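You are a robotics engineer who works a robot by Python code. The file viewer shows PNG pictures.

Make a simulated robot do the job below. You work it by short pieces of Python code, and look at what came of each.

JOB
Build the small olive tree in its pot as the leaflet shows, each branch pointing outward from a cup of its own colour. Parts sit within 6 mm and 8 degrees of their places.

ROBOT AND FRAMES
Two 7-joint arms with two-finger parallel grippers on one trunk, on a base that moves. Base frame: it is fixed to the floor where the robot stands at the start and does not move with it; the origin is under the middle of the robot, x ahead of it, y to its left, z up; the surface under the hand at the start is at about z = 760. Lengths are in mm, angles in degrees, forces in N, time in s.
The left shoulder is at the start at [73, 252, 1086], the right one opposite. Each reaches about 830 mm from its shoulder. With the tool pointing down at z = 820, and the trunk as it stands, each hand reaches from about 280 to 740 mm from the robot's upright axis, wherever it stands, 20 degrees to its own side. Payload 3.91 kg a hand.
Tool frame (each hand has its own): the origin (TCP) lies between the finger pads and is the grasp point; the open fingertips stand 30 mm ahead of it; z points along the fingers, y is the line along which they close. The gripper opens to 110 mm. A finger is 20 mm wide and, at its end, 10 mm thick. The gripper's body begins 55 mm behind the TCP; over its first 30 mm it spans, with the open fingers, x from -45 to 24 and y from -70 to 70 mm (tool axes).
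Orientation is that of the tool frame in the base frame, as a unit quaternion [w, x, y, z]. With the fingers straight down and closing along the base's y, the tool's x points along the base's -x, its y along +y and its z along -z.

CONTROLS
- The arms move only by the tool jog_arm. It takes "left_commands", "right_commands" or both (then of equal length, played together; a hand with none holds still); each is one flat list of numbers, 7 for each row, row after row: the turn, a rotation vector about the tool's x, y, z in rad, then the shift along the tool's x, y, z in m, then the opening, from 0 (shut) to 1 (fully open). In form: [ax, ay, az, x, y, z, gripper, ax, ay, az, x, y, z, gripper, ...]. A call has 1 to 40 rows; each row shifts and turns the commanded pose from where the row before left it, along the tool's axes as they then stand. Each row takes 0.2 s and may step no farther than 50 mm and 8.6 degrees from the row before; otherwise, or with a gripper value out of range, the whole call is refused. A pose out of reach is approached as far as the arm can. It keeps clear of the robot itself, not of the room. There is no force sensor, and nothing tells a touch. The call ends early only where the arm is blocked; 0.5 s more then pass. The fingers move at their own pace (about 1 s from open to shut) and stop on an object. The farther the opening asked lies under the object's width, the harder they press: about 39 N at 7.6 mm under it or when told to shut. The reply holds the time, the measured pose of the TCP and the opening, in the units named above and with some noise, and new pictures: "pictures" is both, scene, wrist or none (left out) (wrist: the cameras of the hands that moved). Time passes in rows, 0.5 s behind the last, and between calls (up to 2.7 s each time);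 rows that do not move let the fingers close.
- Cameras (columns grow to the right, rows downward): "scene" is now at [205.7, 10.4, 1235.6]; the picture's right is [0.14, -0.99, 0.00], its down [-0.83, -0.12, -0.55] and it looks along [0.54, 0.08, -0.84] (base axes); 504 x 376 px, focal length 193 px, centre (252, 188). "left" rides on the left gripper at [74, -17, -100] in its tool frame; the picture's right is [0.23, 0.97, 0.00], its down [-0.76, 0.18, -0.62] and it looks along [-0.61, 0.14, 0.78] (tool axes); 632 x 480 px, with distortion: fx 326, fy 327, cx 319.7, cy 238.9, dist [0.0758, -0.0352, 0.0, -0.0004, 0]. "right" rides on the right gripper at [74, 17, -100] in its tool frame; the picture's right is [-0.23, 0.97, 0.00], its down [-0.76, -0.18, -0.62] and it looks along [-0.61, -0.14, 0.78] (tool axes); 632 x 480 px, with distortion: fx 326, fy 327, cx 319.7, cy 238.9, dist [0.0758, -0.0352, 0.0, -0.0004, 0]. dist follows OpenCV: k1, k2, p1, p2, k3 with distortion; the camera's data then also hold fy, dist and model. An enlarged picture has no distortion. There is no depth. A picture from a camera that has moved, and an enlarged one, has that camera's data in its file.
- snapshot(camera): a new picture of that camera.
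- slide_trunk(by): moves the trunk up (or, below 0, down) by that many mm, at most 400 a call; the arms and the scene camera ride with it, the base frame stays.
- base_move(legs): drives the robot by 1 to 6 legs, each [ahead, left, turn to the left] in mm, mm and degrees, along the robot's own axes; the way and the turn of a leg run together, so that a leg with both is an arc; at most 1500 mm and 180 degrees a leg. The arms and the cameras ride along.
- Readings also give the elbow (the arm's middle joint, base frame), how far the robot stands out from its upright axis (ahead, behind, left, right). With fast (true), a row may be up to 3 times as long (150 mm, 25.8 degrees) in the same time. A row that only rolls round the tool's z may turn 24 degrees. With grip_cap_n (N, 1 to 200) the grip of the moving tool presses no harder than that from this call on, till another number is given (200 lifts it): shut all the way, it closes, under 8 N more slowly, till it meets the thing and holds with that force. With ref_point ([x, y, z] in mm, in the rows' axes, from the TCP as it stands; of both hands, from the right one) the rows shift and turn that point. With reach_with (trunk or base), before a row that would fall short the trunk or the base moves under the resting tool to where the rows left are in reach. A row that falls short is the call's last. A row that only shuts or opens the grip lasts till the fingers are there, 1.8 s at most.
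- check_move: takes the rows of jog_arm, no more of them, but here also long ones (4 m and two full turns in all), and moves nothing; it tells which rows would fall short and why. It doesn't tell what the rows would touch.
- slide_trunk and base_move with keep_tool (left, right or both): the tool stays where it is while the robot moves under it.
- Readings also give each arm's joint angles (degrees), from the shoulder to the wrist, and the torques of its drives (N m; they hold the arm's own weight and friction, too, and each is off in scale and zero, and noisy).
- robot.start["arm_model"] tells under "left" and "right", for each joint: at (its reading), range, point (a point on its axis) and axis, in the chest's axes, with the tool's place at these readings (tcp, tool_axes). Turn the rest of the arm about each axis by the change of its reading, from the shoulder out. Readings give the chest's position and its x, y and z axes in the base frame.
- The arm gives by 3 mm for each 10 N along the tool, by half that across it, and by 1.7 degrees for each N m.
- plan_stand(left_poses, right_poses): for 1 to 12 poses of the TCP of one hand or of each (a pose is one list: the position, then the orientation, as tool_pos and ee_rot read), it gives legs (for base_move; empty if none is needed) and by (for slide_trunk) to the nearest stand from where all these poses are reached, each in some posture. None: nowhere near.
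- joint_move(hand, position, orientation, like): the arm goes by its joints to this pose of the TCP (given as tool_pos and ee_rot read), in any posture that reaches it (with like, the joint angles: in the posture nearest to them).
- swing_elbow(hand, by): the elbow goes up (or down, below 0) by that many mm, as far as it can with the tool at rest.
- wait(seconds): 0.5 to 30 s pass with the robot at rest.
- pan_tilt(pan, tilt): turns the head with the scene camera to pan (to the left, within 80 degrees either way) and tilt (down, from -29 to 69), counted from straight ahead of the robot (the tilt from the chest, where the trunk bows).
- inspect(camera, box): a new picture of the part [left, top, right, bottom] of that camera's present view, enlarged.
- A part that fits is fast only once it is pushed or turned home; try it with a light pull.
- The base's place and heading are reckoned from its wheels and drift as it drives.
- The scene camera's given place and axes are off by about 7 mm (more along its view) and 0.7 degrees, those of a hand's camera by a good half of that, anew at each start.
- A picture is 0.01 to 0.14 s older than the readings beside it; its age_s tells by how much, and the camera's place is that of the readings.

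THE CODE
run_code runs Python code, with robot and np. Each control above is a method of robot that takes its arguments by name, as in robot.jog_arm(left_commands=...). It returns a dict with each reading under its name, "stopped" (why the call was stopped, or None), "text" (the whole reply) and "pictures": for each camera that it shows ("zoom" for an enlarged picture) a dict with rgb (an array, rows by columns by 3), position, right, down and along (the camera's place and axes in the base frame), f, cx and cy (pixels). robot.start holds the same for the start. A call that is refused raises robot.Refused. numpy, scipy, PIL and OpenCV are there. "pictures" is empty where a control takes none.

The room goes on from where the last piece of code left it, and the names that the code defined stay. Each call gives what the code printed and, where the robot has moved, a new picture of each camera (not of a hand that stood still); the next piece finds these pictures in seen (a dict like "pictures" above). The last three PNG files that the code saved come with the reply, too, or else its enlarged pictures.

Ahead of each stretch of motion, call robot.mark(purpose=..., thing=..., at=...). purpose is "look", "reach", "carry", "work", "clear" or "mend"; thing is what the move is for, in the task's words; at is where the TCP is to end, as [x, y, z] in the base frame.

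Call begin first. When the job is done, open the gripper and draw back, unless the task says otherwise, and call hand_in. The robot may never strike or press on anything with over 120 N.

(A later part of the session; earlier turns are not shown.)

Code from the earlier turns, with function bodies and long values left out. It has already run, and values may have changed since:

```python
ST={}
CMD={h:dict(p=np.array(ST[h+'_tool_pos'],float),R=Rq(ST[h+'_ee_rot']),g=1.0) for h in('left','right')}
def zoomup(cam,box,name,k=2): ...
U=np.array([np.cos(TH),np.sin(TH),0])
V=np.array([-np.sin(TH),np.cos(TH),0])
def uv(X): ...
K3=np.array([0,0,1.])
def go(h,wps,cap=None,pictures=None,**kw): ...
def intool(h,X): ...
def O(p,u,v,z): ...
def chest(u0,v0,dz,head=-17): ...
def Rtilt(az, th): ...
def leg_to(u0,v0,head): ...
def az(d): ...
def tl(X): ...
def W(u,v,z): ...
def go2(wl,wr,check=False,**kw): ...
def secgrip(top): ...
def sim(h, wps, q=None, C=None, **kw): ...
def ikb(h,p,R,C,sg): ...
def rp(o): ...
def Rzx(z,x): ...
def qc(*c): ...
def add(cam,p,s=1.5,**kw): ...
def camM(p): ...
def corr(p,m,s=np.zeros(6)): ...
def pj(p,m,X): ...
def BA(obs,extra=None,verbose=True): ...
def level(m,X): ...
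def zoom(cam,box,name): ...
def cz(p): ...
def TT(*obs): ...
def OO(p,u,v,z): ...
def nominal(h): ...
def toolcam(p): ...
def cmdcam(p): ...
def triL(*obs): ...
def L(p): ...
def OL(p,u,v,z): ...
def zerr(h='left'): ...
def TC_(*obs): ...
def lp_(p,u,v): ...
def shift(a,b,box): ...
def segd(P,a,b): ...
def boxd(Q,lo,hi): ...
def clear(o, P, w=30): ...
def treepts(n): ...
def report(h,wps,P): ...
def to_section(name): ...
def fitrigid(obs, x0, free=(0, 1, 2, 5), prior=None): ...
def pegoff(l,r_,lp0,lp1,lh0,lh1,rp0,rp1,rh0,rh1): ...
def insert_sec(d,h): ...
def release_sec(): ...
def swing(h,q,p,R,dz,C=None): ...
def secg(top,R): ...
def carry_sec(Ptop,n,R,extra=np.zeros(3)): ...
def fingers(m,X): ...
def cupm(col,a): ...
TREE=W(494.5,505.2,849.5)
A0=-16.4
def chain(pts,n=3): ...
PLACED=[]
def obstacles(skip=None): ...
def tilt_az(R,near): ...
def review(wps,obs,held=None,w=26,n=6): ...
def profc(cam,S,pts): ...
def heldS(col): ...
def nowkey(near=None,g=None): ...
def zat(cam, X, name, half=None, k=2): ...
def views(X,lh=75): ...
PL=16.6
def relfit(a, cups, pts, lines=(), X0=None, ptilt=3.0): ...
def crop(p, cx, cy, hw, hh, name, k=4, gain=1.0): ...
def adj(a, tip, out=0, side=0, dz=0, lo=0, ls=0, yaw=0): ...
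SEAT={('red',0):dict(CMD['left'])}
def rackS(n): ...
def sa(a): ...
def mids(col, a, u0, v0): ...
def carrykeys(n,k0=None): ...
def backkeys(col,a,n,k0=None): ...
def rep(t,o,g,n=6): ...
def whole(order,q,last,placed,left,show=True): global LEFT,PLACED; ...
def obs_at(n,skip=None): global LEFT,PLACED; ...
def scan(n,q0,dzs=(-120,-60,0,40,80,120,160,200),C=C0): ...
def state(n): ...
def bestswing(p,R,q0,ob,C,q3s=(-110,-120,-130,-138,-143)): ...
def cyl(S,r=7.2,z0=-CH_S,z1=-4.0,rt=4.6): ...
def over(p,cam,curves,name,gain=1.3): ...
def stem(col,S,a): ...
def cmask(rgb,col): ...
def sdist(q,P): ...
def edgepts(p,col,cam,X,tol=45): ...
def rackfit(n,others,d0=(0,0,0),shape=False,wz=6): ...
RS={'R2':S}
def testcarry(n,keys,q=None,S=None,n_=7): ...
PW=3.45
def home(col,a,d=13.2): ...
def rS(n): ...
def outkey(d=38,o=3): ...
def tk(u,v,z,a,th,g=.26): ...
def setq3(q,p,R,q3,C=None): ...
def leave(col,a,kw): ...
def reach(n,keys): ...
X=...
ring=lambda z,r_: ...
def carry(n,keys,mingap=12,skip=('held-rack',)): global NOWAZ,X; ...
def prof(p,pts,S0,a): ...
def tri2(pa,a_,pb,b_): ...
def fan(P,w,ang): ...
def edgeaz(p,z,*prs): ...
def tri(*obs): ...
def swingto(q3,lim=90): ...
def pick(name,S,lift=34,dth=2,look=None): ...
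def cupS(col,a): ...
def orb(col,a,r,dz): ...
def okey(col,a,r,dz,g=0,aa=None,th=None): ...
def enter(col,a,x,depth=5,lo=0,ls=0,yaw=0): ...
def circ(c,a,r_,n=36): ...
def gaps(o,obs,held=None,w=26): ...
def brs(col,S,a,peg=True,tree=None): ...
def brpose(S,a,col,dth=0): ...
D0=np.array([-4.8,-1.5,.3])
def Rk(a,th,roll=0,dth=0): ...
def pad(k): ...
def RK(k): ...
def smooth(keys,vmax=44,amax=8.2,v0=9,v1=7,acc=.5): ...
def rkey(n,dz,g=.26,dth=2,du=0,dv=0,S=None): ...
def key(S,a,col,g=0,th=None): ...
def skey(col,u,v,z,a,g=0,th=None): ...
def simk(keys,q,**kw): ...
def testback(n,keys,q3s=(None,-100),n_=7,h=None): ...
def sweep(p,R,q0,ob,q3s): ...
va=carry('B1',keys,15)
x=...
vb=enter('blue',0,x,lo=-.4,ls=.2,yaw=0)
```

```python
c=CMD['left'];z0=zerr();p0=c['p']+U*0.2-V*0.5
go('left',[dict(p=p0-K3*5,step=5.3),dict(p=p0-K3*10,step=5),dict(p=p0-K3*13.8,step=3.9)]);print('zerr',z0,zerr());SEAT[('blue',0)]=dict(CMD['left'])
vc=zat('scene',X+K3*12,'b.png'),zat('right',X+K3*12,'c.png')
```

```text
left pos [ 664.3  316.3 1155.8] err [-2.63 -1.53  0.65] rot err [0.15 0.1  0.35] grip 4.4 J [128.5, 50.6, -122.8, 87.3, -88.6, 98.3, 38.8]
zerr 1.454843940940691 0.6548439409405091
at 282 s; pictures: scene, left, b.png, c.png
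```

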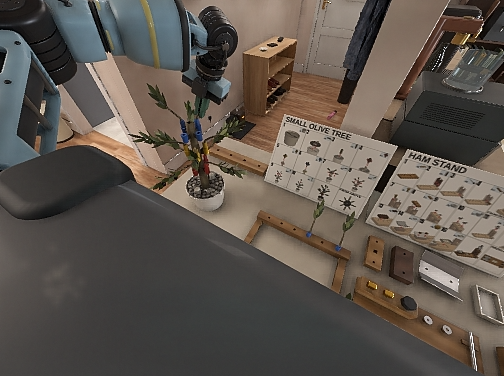

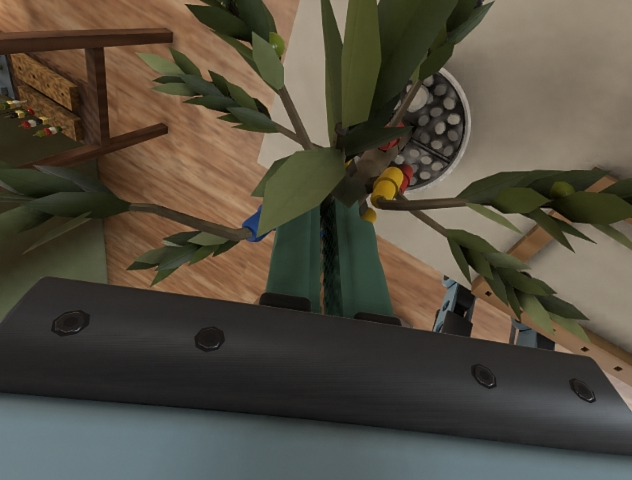

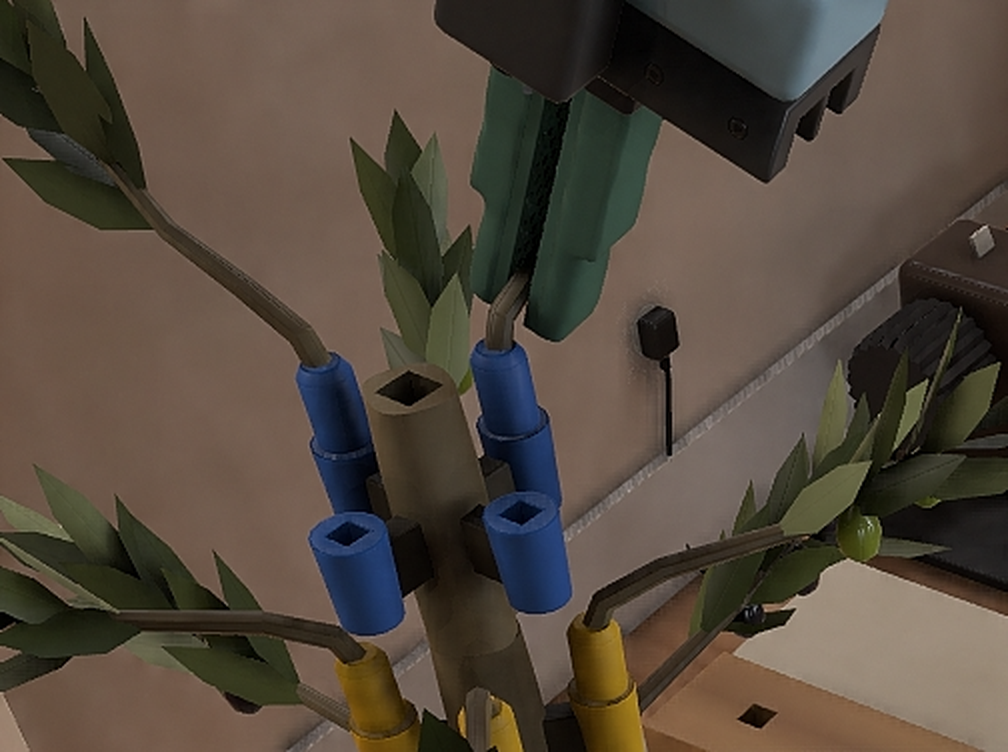

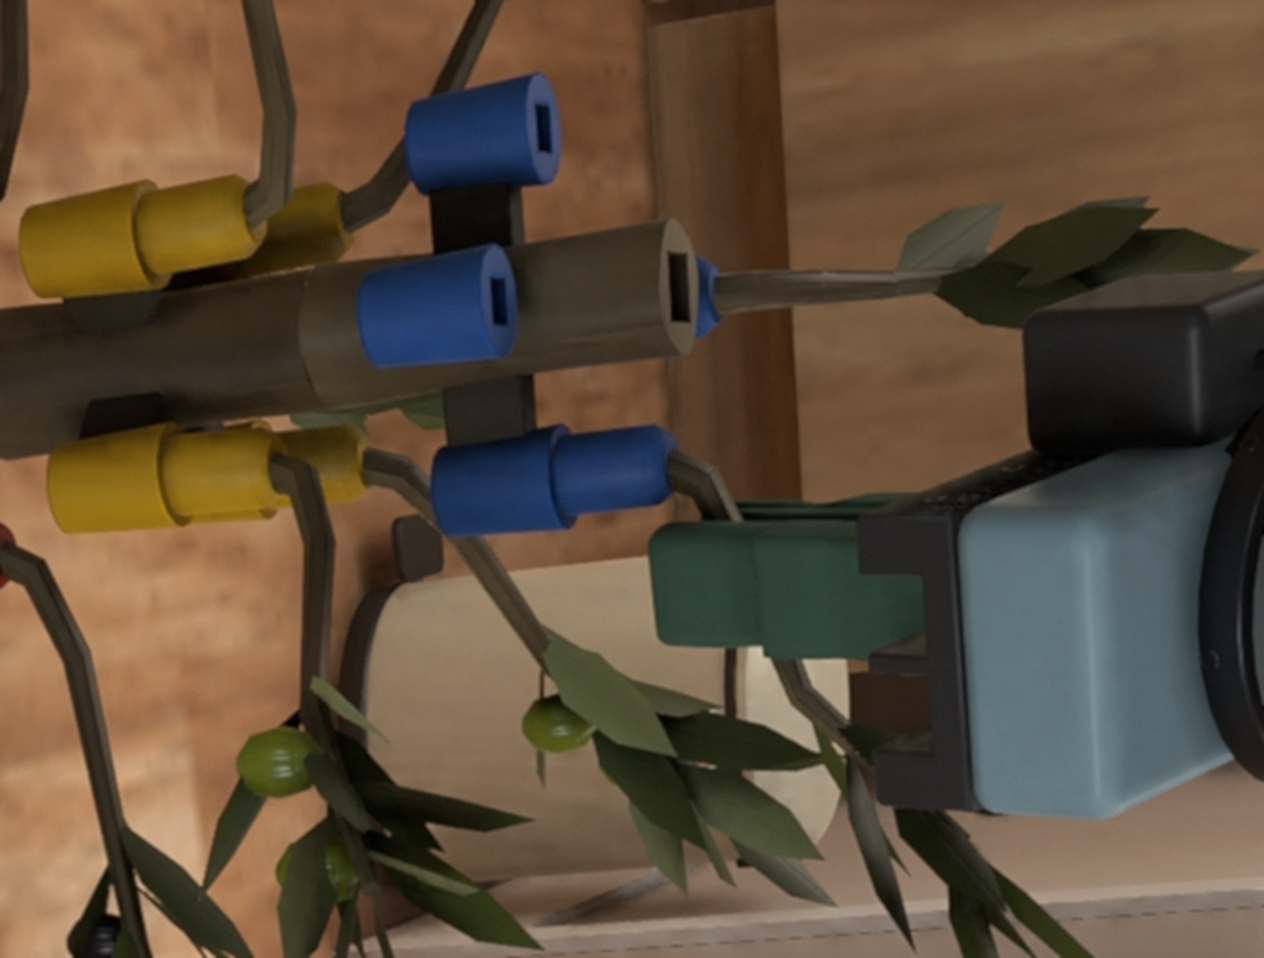

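```python
c=CMD['left'];zt=c['R'].apply([0,0,1])
kw=(c['p']-zt*38,A0-2,3,.24,25,-.4);print(np.degrees((RK(kw)*c['R'].inv()).magnitude()),uv(kw[0]))
ROLL=0
kb=[kw,(W(542,400,1215),A0-2,3,.26,16,0),(W(546,230,1130),A0,4,.26,4,0),rkey('B3',160,S=rS('B3'),dv=8),rkey('B3',50,S=rS('B3'))]
testback('B3',kb,(None,-112,-104))
for q3 in (-122,-112):
    k0=rkey('B3',34,0,S=rS('B3'))
    q=setq3([95,8,-122,68,-73,60,55],k0[0],RK(k0),q3)
    keys=[k0,rkey('B3',110,0,dth=1,du=-2,S=rS('B3')),skey('blue',525,160,1070,-16),skey('blue',505,300,1165,-62),skey('blue',480,400,1170,-112),skey('blue',452,470,1168,-155),okey('blue',180,29,31)]
    testcarry('B3',keys,q)
```

```text
0.1944147370386052 [ 547.39  484.03 1190.01]
back 17 end [  93    4 -117   63  -77   66   58] elb [ 399  305 1214] mg 13.3 ik 0.0 fing-placed:21@0 fing-rack:23@16 fing-trunk:53@0 body-rack:54@16 body-placed:56@0 elbow-placed:57@16 upper-placed:58@16
  grip 1 end [  87    1 -118   56  -78   63   55] elb [ 392  289 1179] mg 23.8 ik 0.0 body-rack:35@3 elbow-placed:38@3 upper-placed:39@3 fore-placed:58@3 fing-rack:66@3 cam-rack:101@3 cam-leaflet:108@3
back 17 end [  89    5 -109   63  -84   71   59] elb [ 396  313 1195] mg 8.0 ik 0.0 fing-placed:21@0 fing-rack:23@16 elbow-placed:33@16 upper-placed:34@16 fing-trunk:53@0 body-rack:54@16 body-placed:56@0
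  grip 1 end [  84    2 -111   56  -86   67   55] elb [ 388  297 1163] mg 25.4 ik 0.0 elbow-placed:18@3 upper-placed:19@3 body-rack:35@3 fore-placed:39@3 fing-rack:66@3 cam-rack:101@3 cam-leaflet:108@3
back 17 end [  86    6 -103   63  -90   74   59] elb [ 393  318 1180] mg 4.2 ik 0.0 elbow-placed:13@16 upper-placed:13@16 fing-placed:21@0 fing-rack:23@16 fing-trunk:53@0 fore-placed:54@16 body-rack:54@16
  grip 1 end [  81    3 -105   56  -91   70   55] elb [ 384  301 1151] mg 26.3 ik 0.0 elbow-placed:8@1 upper-placed:10@1 fore-placed:27@3 body-rack:35@3 fing-rack:66@3 cam-rack:101@3 cam-leaflet:108@3
carry 30 end [ 128   77 -103  106  -81  101 -152] elb [ 162  631 1301] mg 12.7 ik 0.0 held-trunk:11@26 held-placed:39@22 fing-placed:49@22 fing-trunk:51@26 body-rack:60@0 body-placed:70@26 elbow-placed:73@0
 last 3 end [ 128   77 -103  106  -81  101 -152] elb [ 162  631 1301] mg 13.4 ik 0.0 held-trunk:4@2 held-placed:27@2 fing-trunk:40@2 fing-placed:47@2
 seat 3 end [ 126   79 -105  108  -83   97 -152] elb [ 158  634 1292] mg 15.1 ik 0.0 fing-trunk:21@2 body-placed:33@2 fing-placed:33@2 body-trunk:84@2 wrist-placed:115@2
carry 30 end [ 119   78  -92  106  -82  103 -152] elb [ 166  632 1290] mg 10.0 ik 0.0 held-trunk:11@26 elbow-placed:38@0 held-placed:39@22 upper-placed:41@0 fing-placed:49@22 fing-trunk:51@26 body-rack:60@0
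 last 3 end [ 119   78  -92  106  -82  103 -152] elb [ 166  632 1290] mg 11.1 ik 0.0 held-trunk:4@2 held-placed:27@2 fing-trunk:40@2 fing-placed:47@2
 seat 3 end [ 116   79  -94  108  -84   99 -152] elb [ 160  634 1282] mg 12.9 ik 0.0 fing-trunk:21@2 body-placed:33@2 fing-placed:33@2 body-trunk:84@2 wrist-placed:115@2
at 282 s; pictures: none, as the robot has not moved
```

```python
kb=[kw,(W(544,400,1205),A0-2,3,.26,15,0),(W(546,230,1125),A0,4,.26,3,0),rkey('B3',165,S=rS('B3'),dv=8),rkey('B3',58,S=rS('B3'))]
testback('B3',kb,(None,))
robot.mark(purpose='clear',thing='blue branch',at=list(map(float,kw[0])))
go('left',[dict(g=.24),dict(p=c['p']-zt*10,step=10),dict(p=kw[0],R=RK(kw),step=15)]);PLACED.append(('blue',0))
zat('scene',TREE+K3*290,'b.png',60)
```

```text
back 16 end [  94    4 -117   64  -76   67   58] elb [ 399  307 1219] mg 14.1 ik 0.0 fing-placed:20@0 fing-rack:23@15 fing-trunk:52@0 body-placed:54@0 elbow-placed:61@15 upper-placed:61@15 body-rack:62@15
  grip 1 end [  87    1 -118   56  -78   63   55] elb [ 392  289 1179] mg 23.8 ik 0.0 body-rack:35@4 elbow-placed:39@4 upper-placed:39@4 fore-placed:59@4 fing-rack:66@4 cam-rack:101@4 cam-leaflet:108@4
left pos [ 661.5  302.  1189.6] err [-3.49 -0.84 -0.41] rot err [0.34 0.06 0.24] grip 26.4 J [130.7, 48.4, -120.8, 85.7, -86.5, 102.1, 38.6]
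at 284 s; pictures: scene, left, b.png
```

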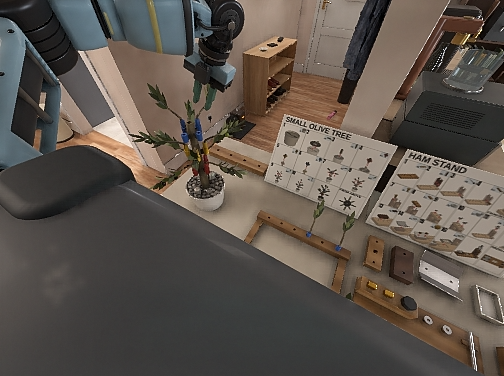

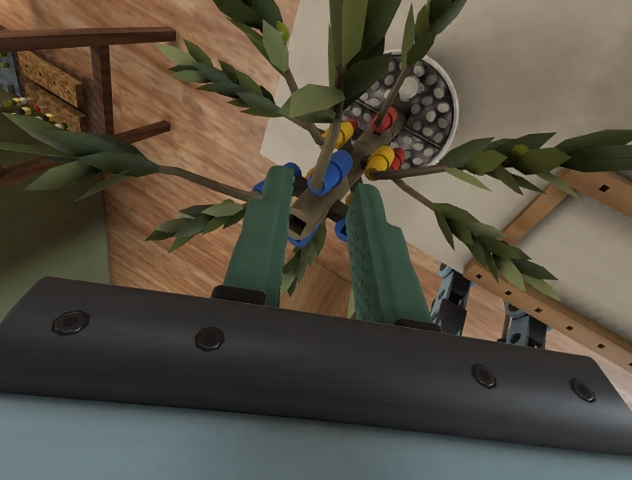

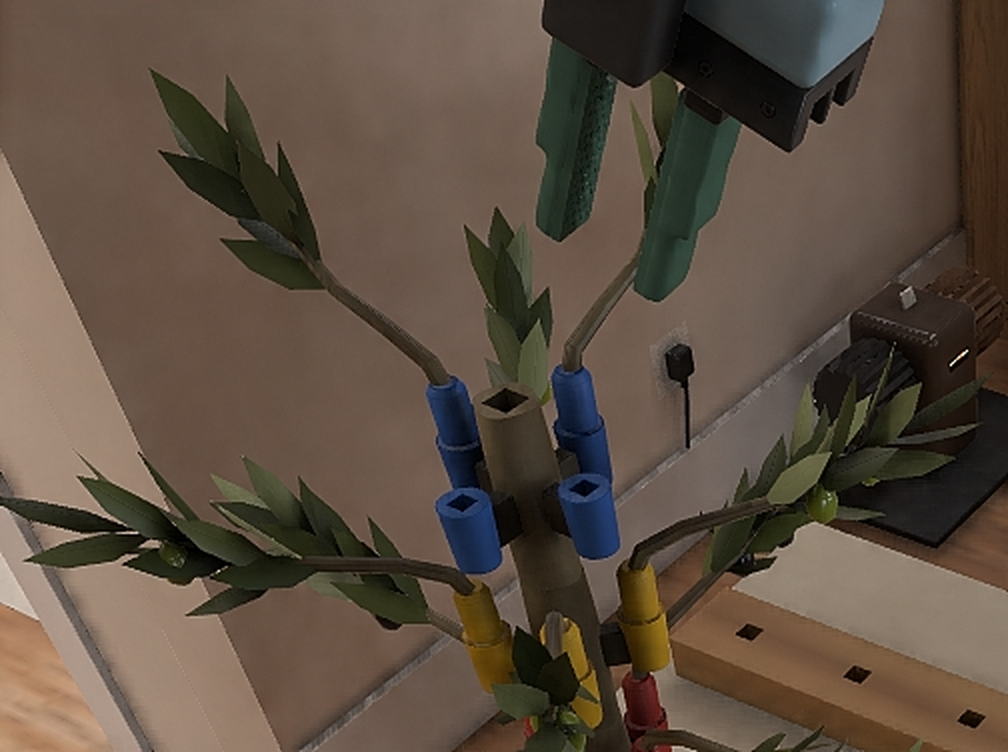

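```python
robot.mark(purpose='reach',thing='blue branch',at=list(map(float,rkey('B3',0,S=rS('B3'))[0])))
go('left',smooth(kb,v0=14));NOWAZ=A0;print('elbow',uv(ST['left_elbow']),'chest',ST['chest position'])
S,d,sh=rackfit('B3',['B4'],D0,False,2);print(uv(S))
o2=simk([rkey('B3',58,S=rS('B3')),rkey('B3',0,S=S)],ST['left_joint angles']);rep('  grip',o2,gaps(o2,obstacles('B3'),None,28),7)
```

```text
left pos [547.8 -82.8 898.7] err [-1.87 -0.65 -0.75] rot err [0.36 0.16 0.27] grip 28.6 J [92.6, 4.2, -114.6, 63.6, -78.5, 68.2, 58.8]
elbow [ 399.16  306.39 1214.2 ] chest [61.9, 47.5, 1260.9]
B3 offset [-4.25 -1.28  0.38] shape [  6.99 -20.5   -3.8    4.9 ] others [-0.51 -0.05] inliers 0.5
[526.45  82.12 807.38]
  grip 5 end [  86    1 -116   55  -80   64   54] elb [ 390  291 1175] mg 23.9 ik 0.0 elbow-placed:32@4 upper-placed:33@4 body-rack:35@4 fore-placed:53@4 fing-rack:66@4 cam-rack:101@4 cam-leaflet:108@4
at 288 s; pictures: scene, left, a.png
```

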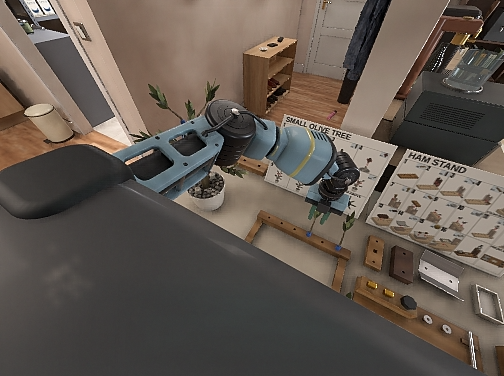

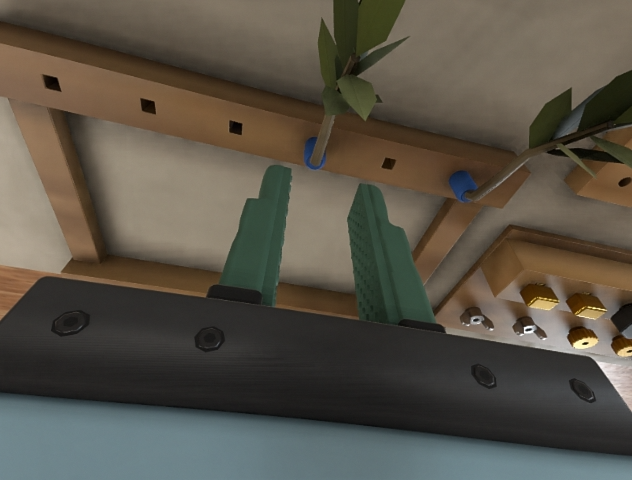

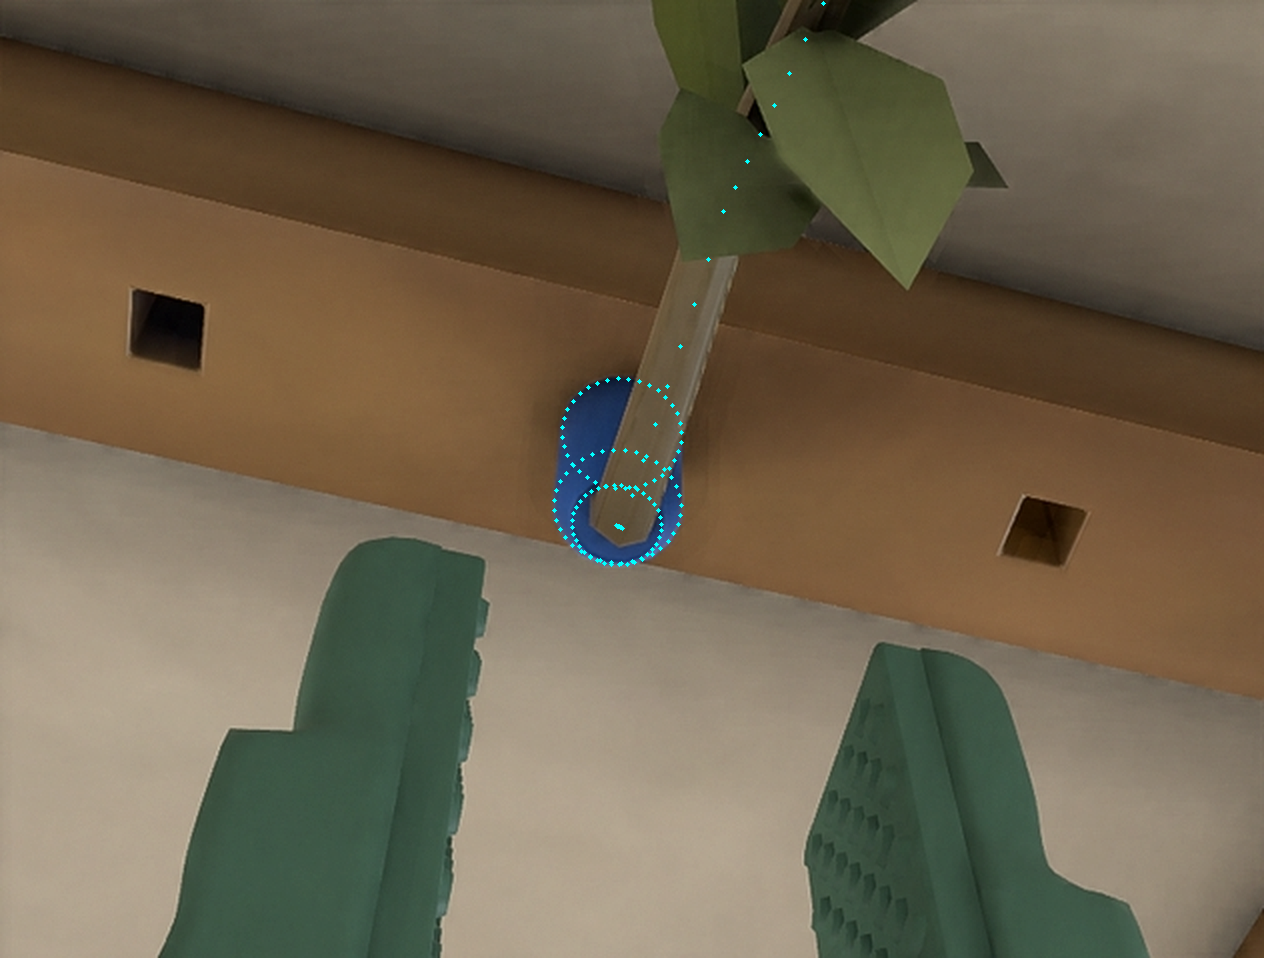

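```python
RS['B3']=S
za=pick('B3',S,lift=34,dth=2);print('elbow',uv(ST['left_elbow']))
zl=zoomup('left',[250,90,410,250],'b.png');zs=zat('scene',S+K3*10,'c.png')
```

```text
left pos [547.9 -82.7 842.5] err [-2.36 -0.6   0.97] rot err [-0.06  0.45  0.29] grip 4.5 J [86.4, 0.8, -117.5, 55.3, -78.7, 63.8, 54.8]
left pos [547.6 -81.5 874.2] err [-2.66  0.6  -1.33] rot err [-0.06  0.45  0.29] grip 4.5 J [90.4, 2.9, -116.4, 60.6, -78.0, 65.8, 57.0]
elbow [ 396.24  299.54 1199.2 ]
at 291 s; pictures: scene, left, a.png, b.png, c.png
```

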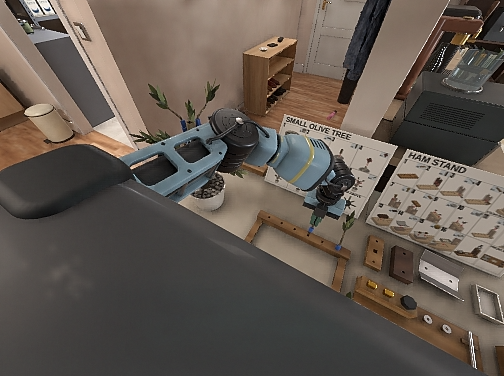

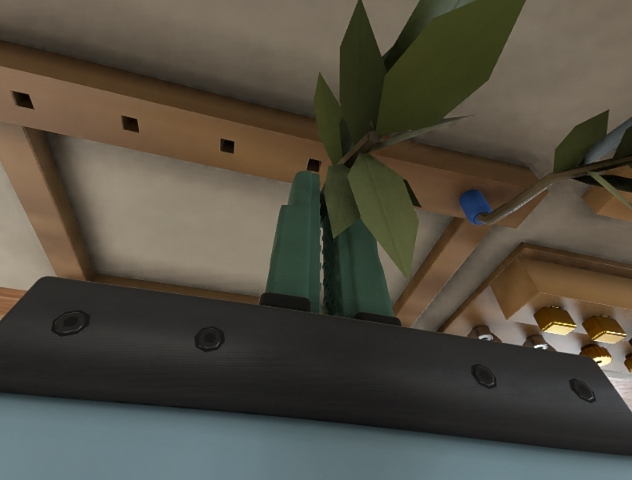

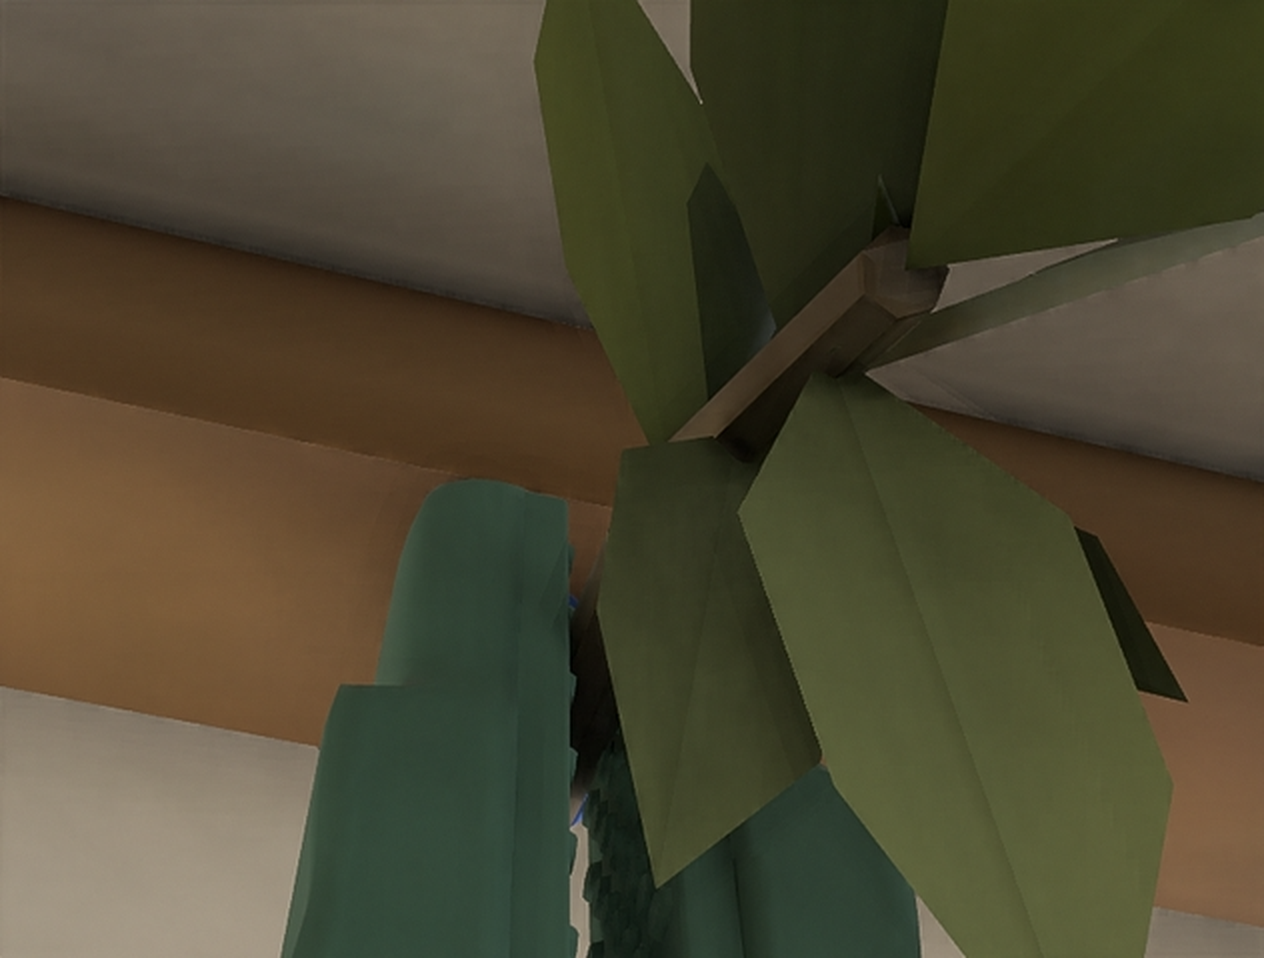

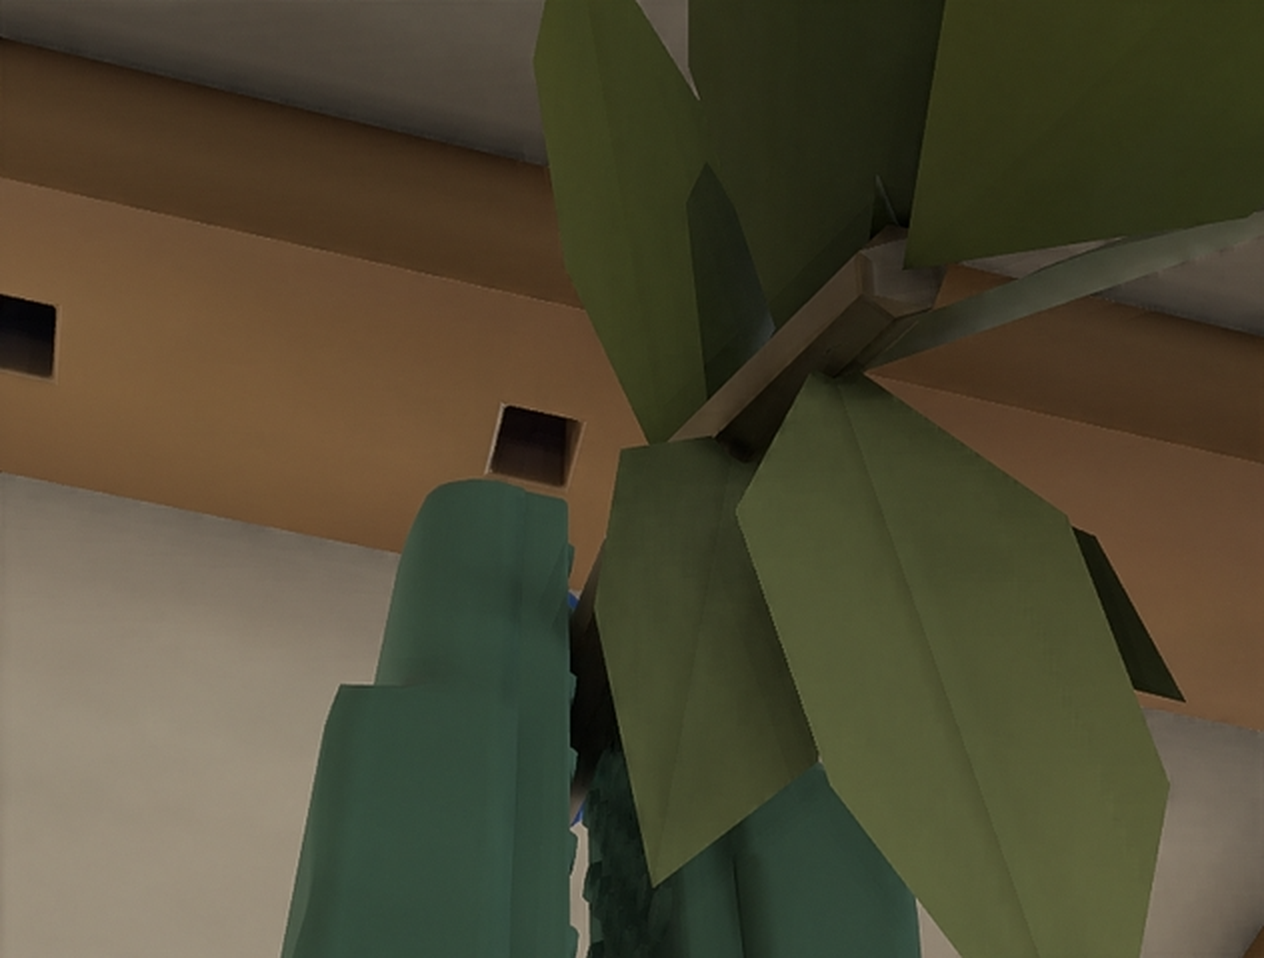

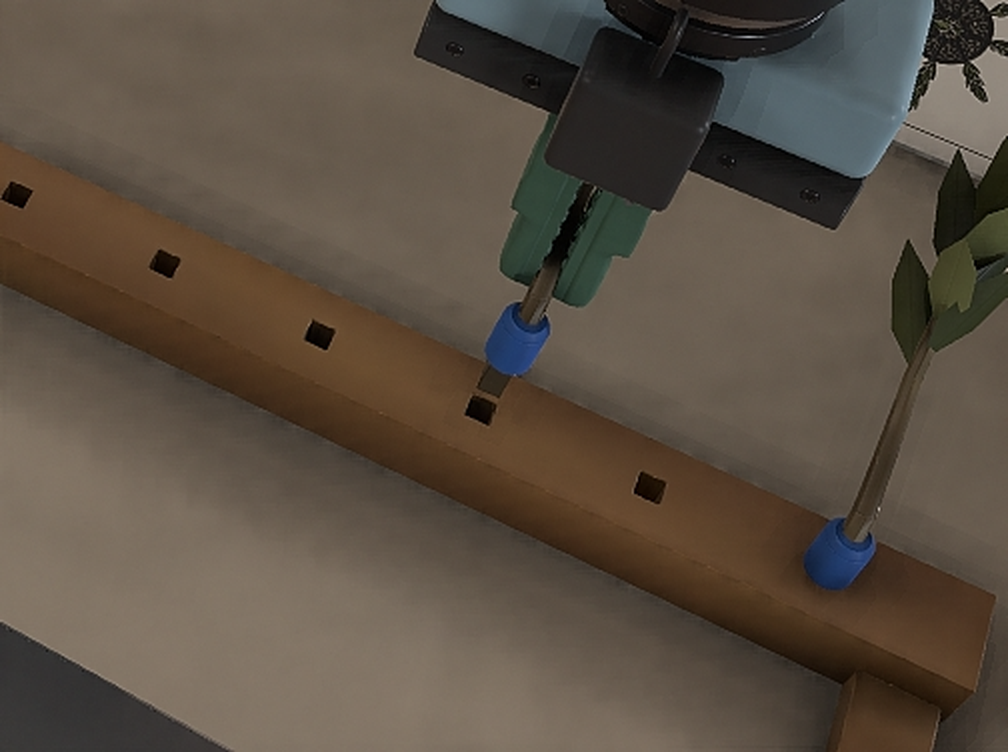

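```python
keys=[nowkey(),rkey('B3',110,0,dth=1,du=-2,S=S),skey('blue',525,160,1070,-18),skey('blue',505,300,1163,-66),skey('blue',476,400,1168,-116),skey('blue',452,470,1167,-158),skey('blue',456,498,1162,-176),okey('blue',180,29,31)]
va=carry('B3',keys,15)
```

```text
c 30 end [ 122   77  -97  106  -82  102 -152] elb [ 164  633 1297] mg 11.5 ik 0.0 held-trunk:15@26 held-placed:38@22 fing-placed:46@22 elbow-placed:53@0 upper-placed:54@0 fing-trunk:56@26 body-rack:60@0 body-placed:75@26
every row is in reach
left pos [ 572.3  354.9 1190.1] err [-1.93 -2.44 -0.06] rot err [0.05 0.21 0.21] grip 4.5 J [124.1, 77.6, -98.1, 106.5, -81.0, 102.3, -151.1]
at 298 s; pictures: scene, left, a.png, b.png, c.png
```

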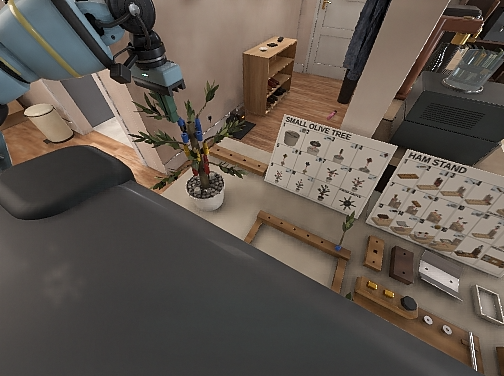

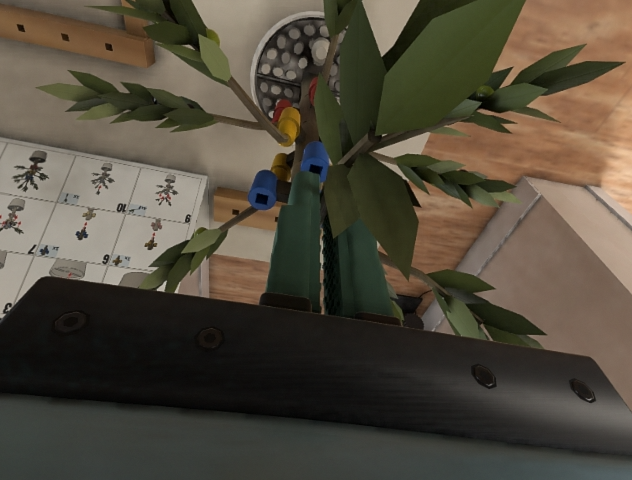

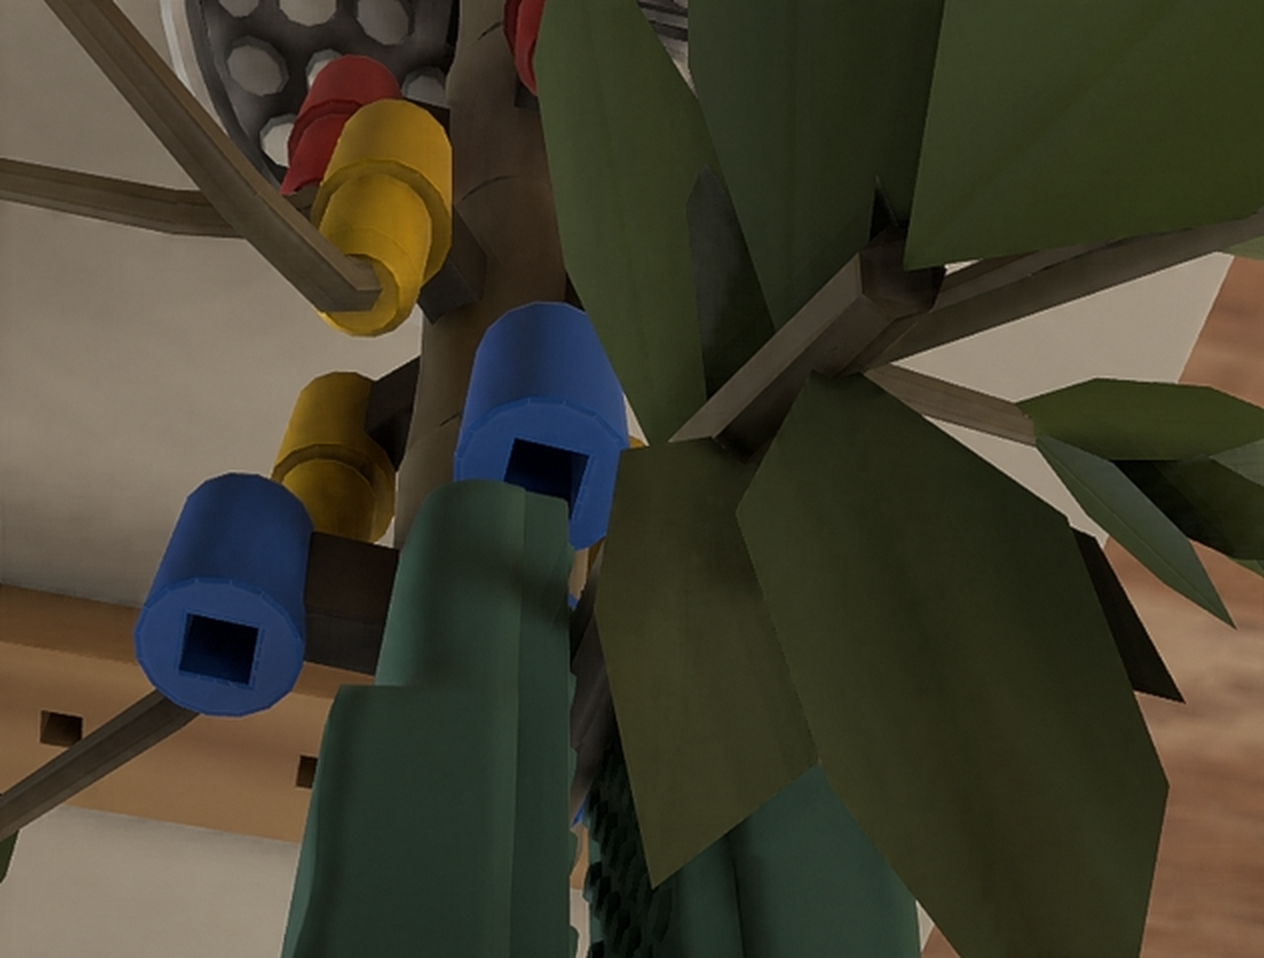

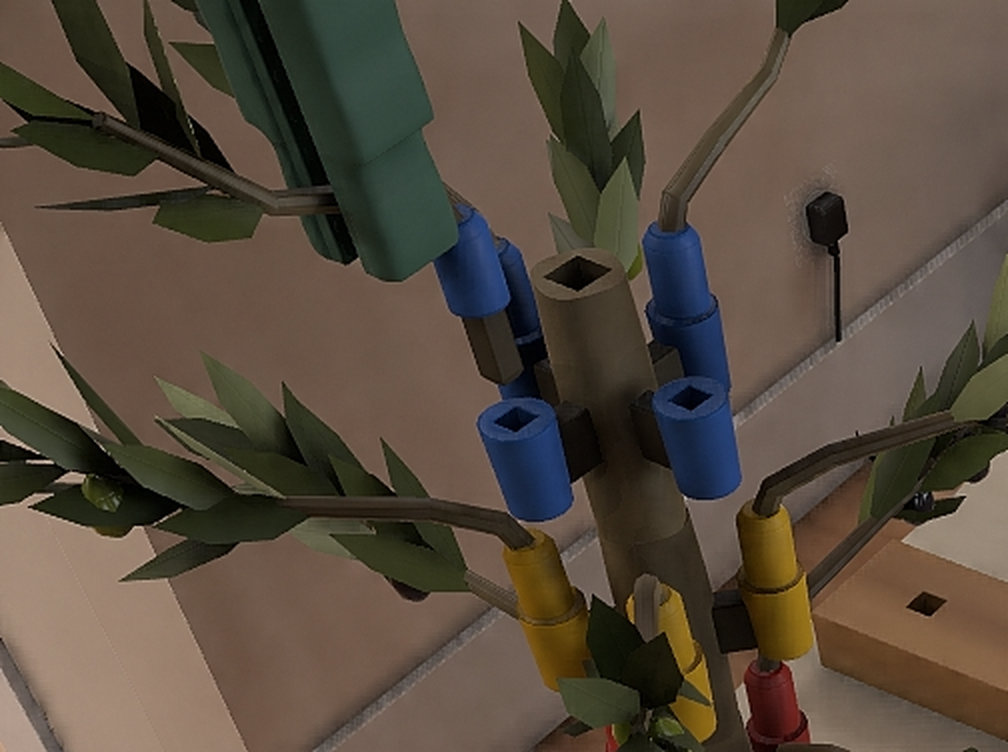

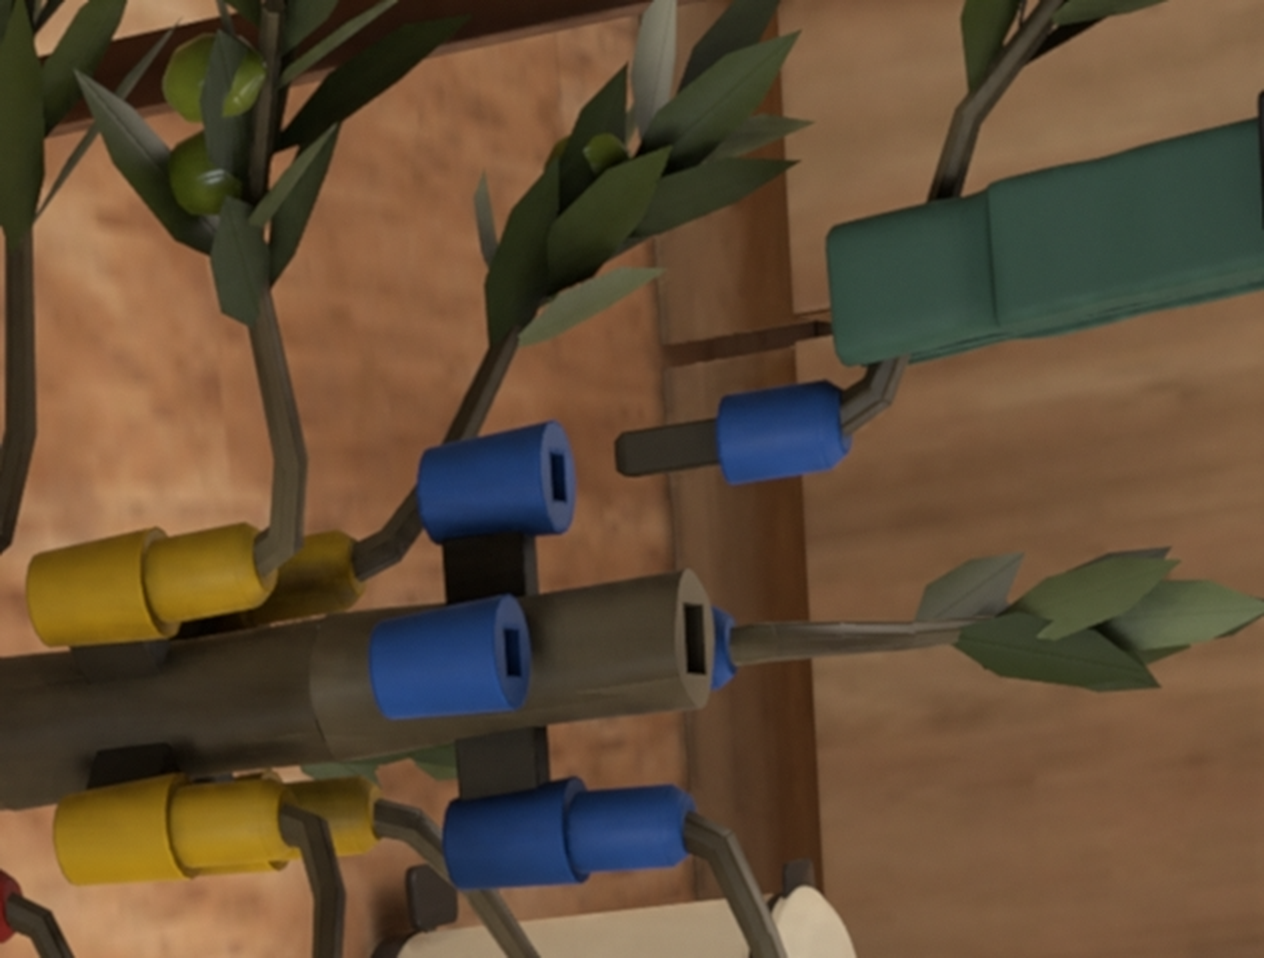

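```python
crop(va[1],505,385,60,65,'a.png',8,1.6);crop(va[2],700,450,170,80,'b.png',4,1.6);crop(va[1],480,280,60,65,'c.png',8,1.6)
```

```text
at 298 s; pictures: a.png, b.png, c.png
```

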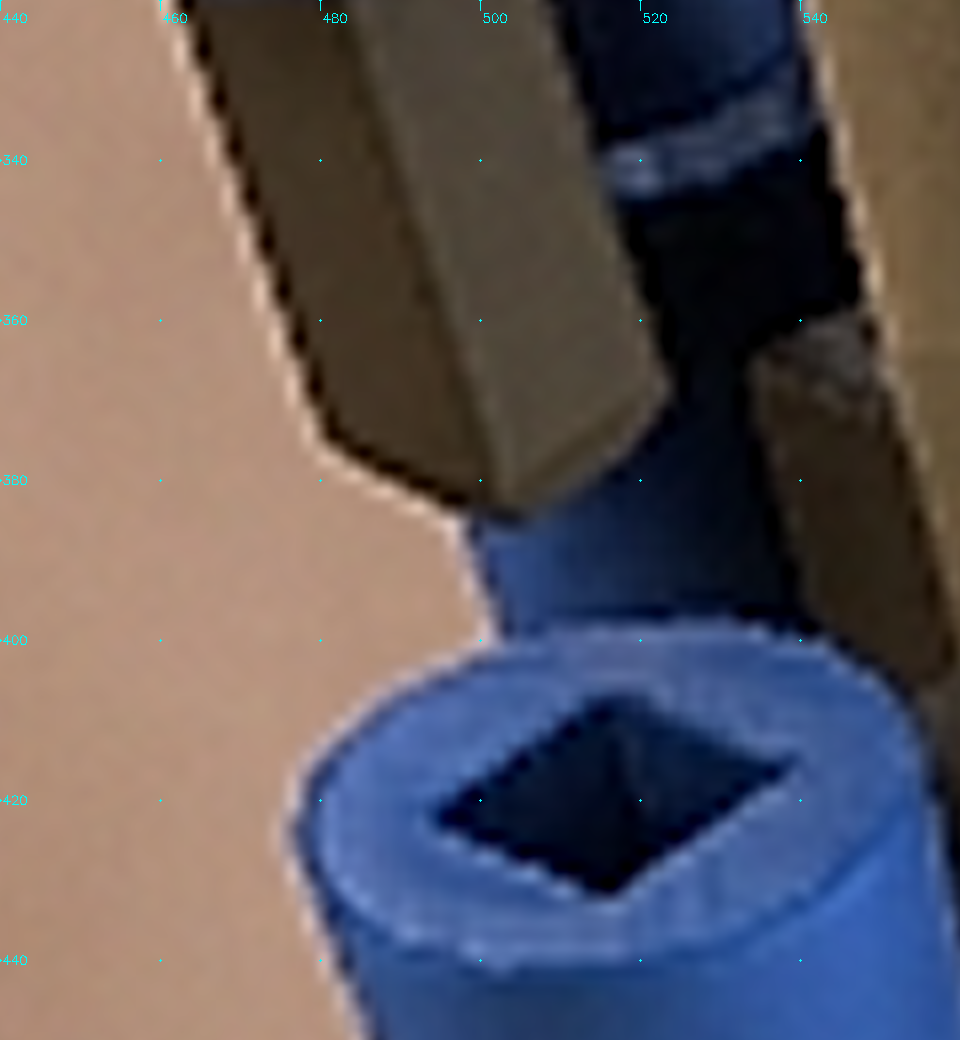

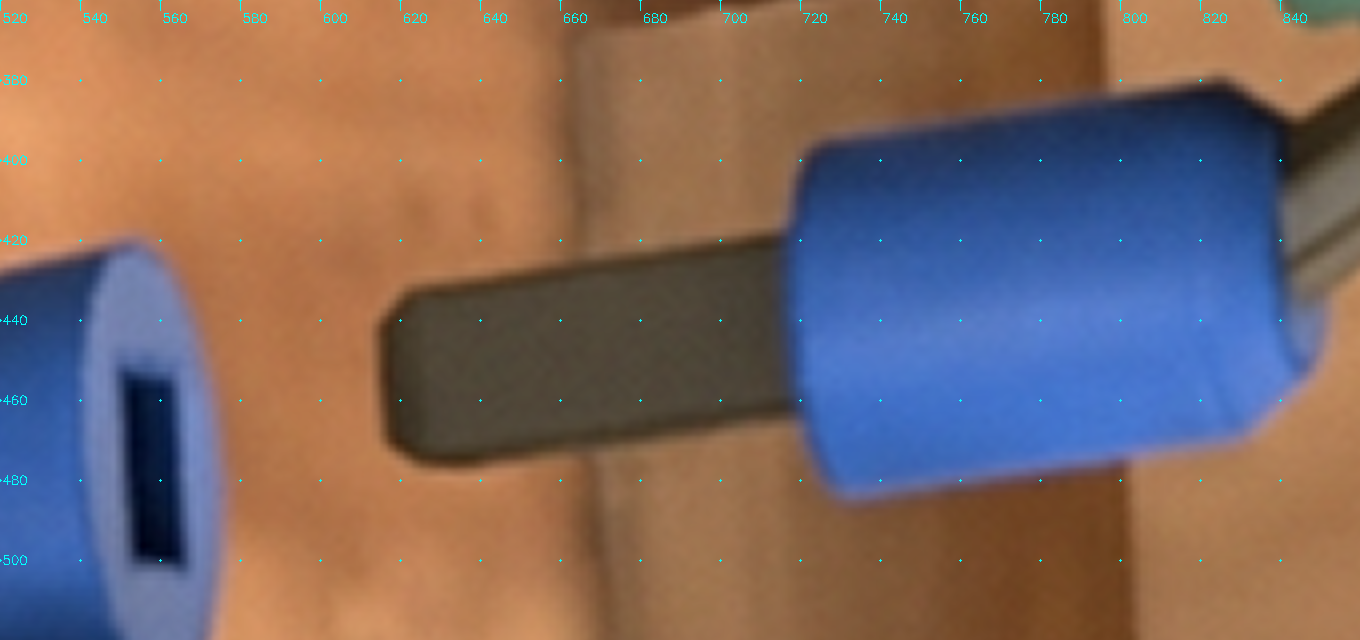

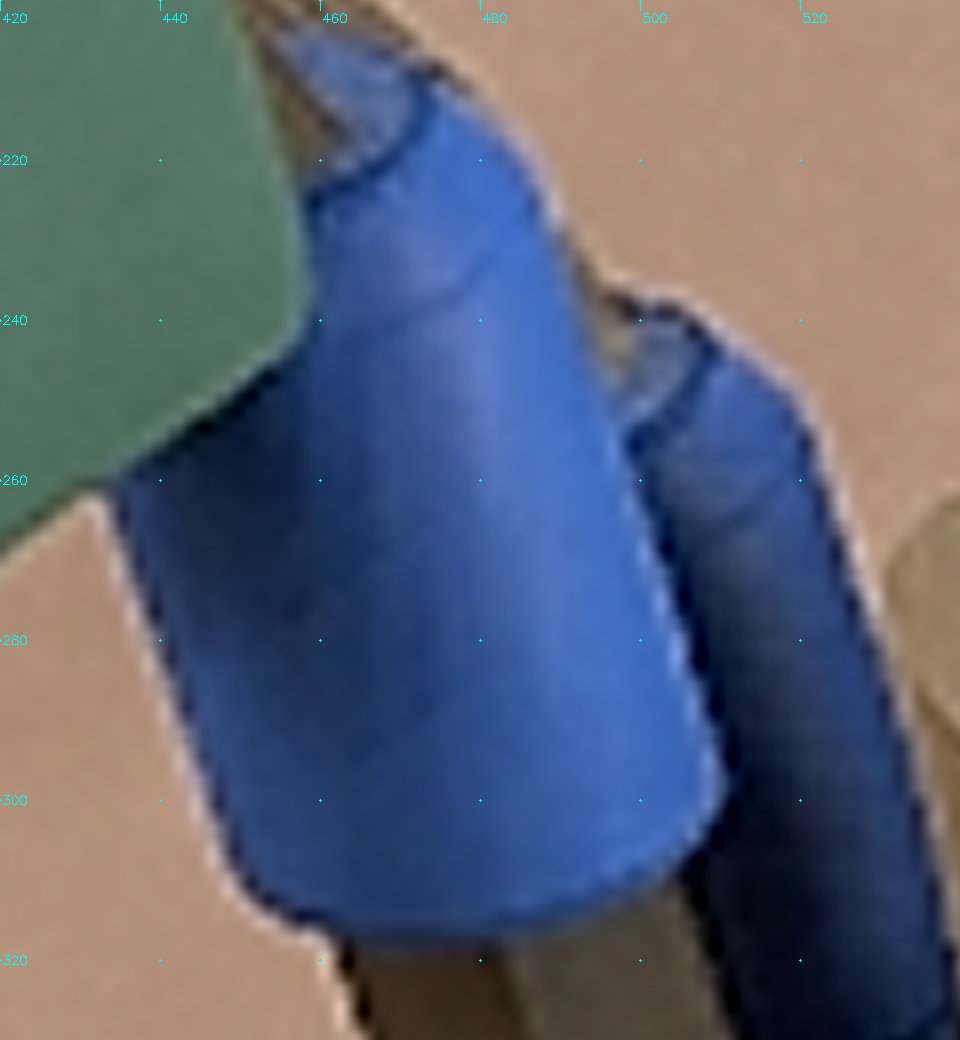

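```python
x,H=relfit(A0+178,[(va[1],516.6,419.1),(va[2],558,477)],
 [(va[1],(PW,-PW,-PL),479.5,373.5),(va[1],(PW,PW,-PL),503.5,385),(va[1],(-PW,PW,-PL),524,368.5),(va[2],(PW,PW,-PL),621.5,432),(va[2],(-PW,PW,-PL),625.5,476.5)],
 [(va[2],710,441.4),(va[2],740,439.0),(va[2],820,425.8),(va[1],484.8,320),(va[1],467.5,265),(va[1],477.2,295)],X0=X)
edgeaz(va[1],X[2],((493,422),(517,406)),((516,432.5),(540.5,416)),((516,432.5),(493,422)),((540.5,416),(517,406)))
edgeaz(va[0],X[2],((514,438),(588,453)),((588,453),(573,516)))
print(uv(CMD['left']['p']),uv(ST['left_tool_pos']))
```

```text
cup [ 465.54  507.02 1105.42] | peg out 1.43 side 1.75 up 14.27 | lean out -0.2 side 1.3 yaw 0.3 sd [0.12 0.24 0.14 0.32 0.77 1.28] res [ 0.8  1.5 -1.  -1.2 -0.7  0.6  0.8  0.2 -0.3 -0.1  1.3 -1.  -0.3  0.4  0.3  0.1]
len 7.9 az 356.6 | len 8.0 az 356.5 | len 7.7 az 86.1 | len 7.7 az 87.4 | 
len 7.6 az 89.0 | len 7.4 az 359.7 | 
[ 444.67  509.62 1190.16] [ 443.53  506.72 1190.1 ]
at 298 s; pictures: none, as the robot has not moved
```

```python
xx=x.copy();xx[0]=1.7;xx[1]=1.0
vb=enter('blue',180,xx,lo=0,ls=-.7,yaw=-.3);crop(vb[1],515,405,60,60,'a.png',8,1.6)
```

```text
left pos [ 572.5  356.  1171.6] err [-3.41 -1.01  0.72] rot err [0.29 0.17 0.06] grip 4.5 J [122.1, 78.2, -98.9, 107.8, -82.9, 100.4, -151.4]
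zerr 0.7157197131903104
at 299 s; pictures: scene, left, b.png, c.png, a.png
```

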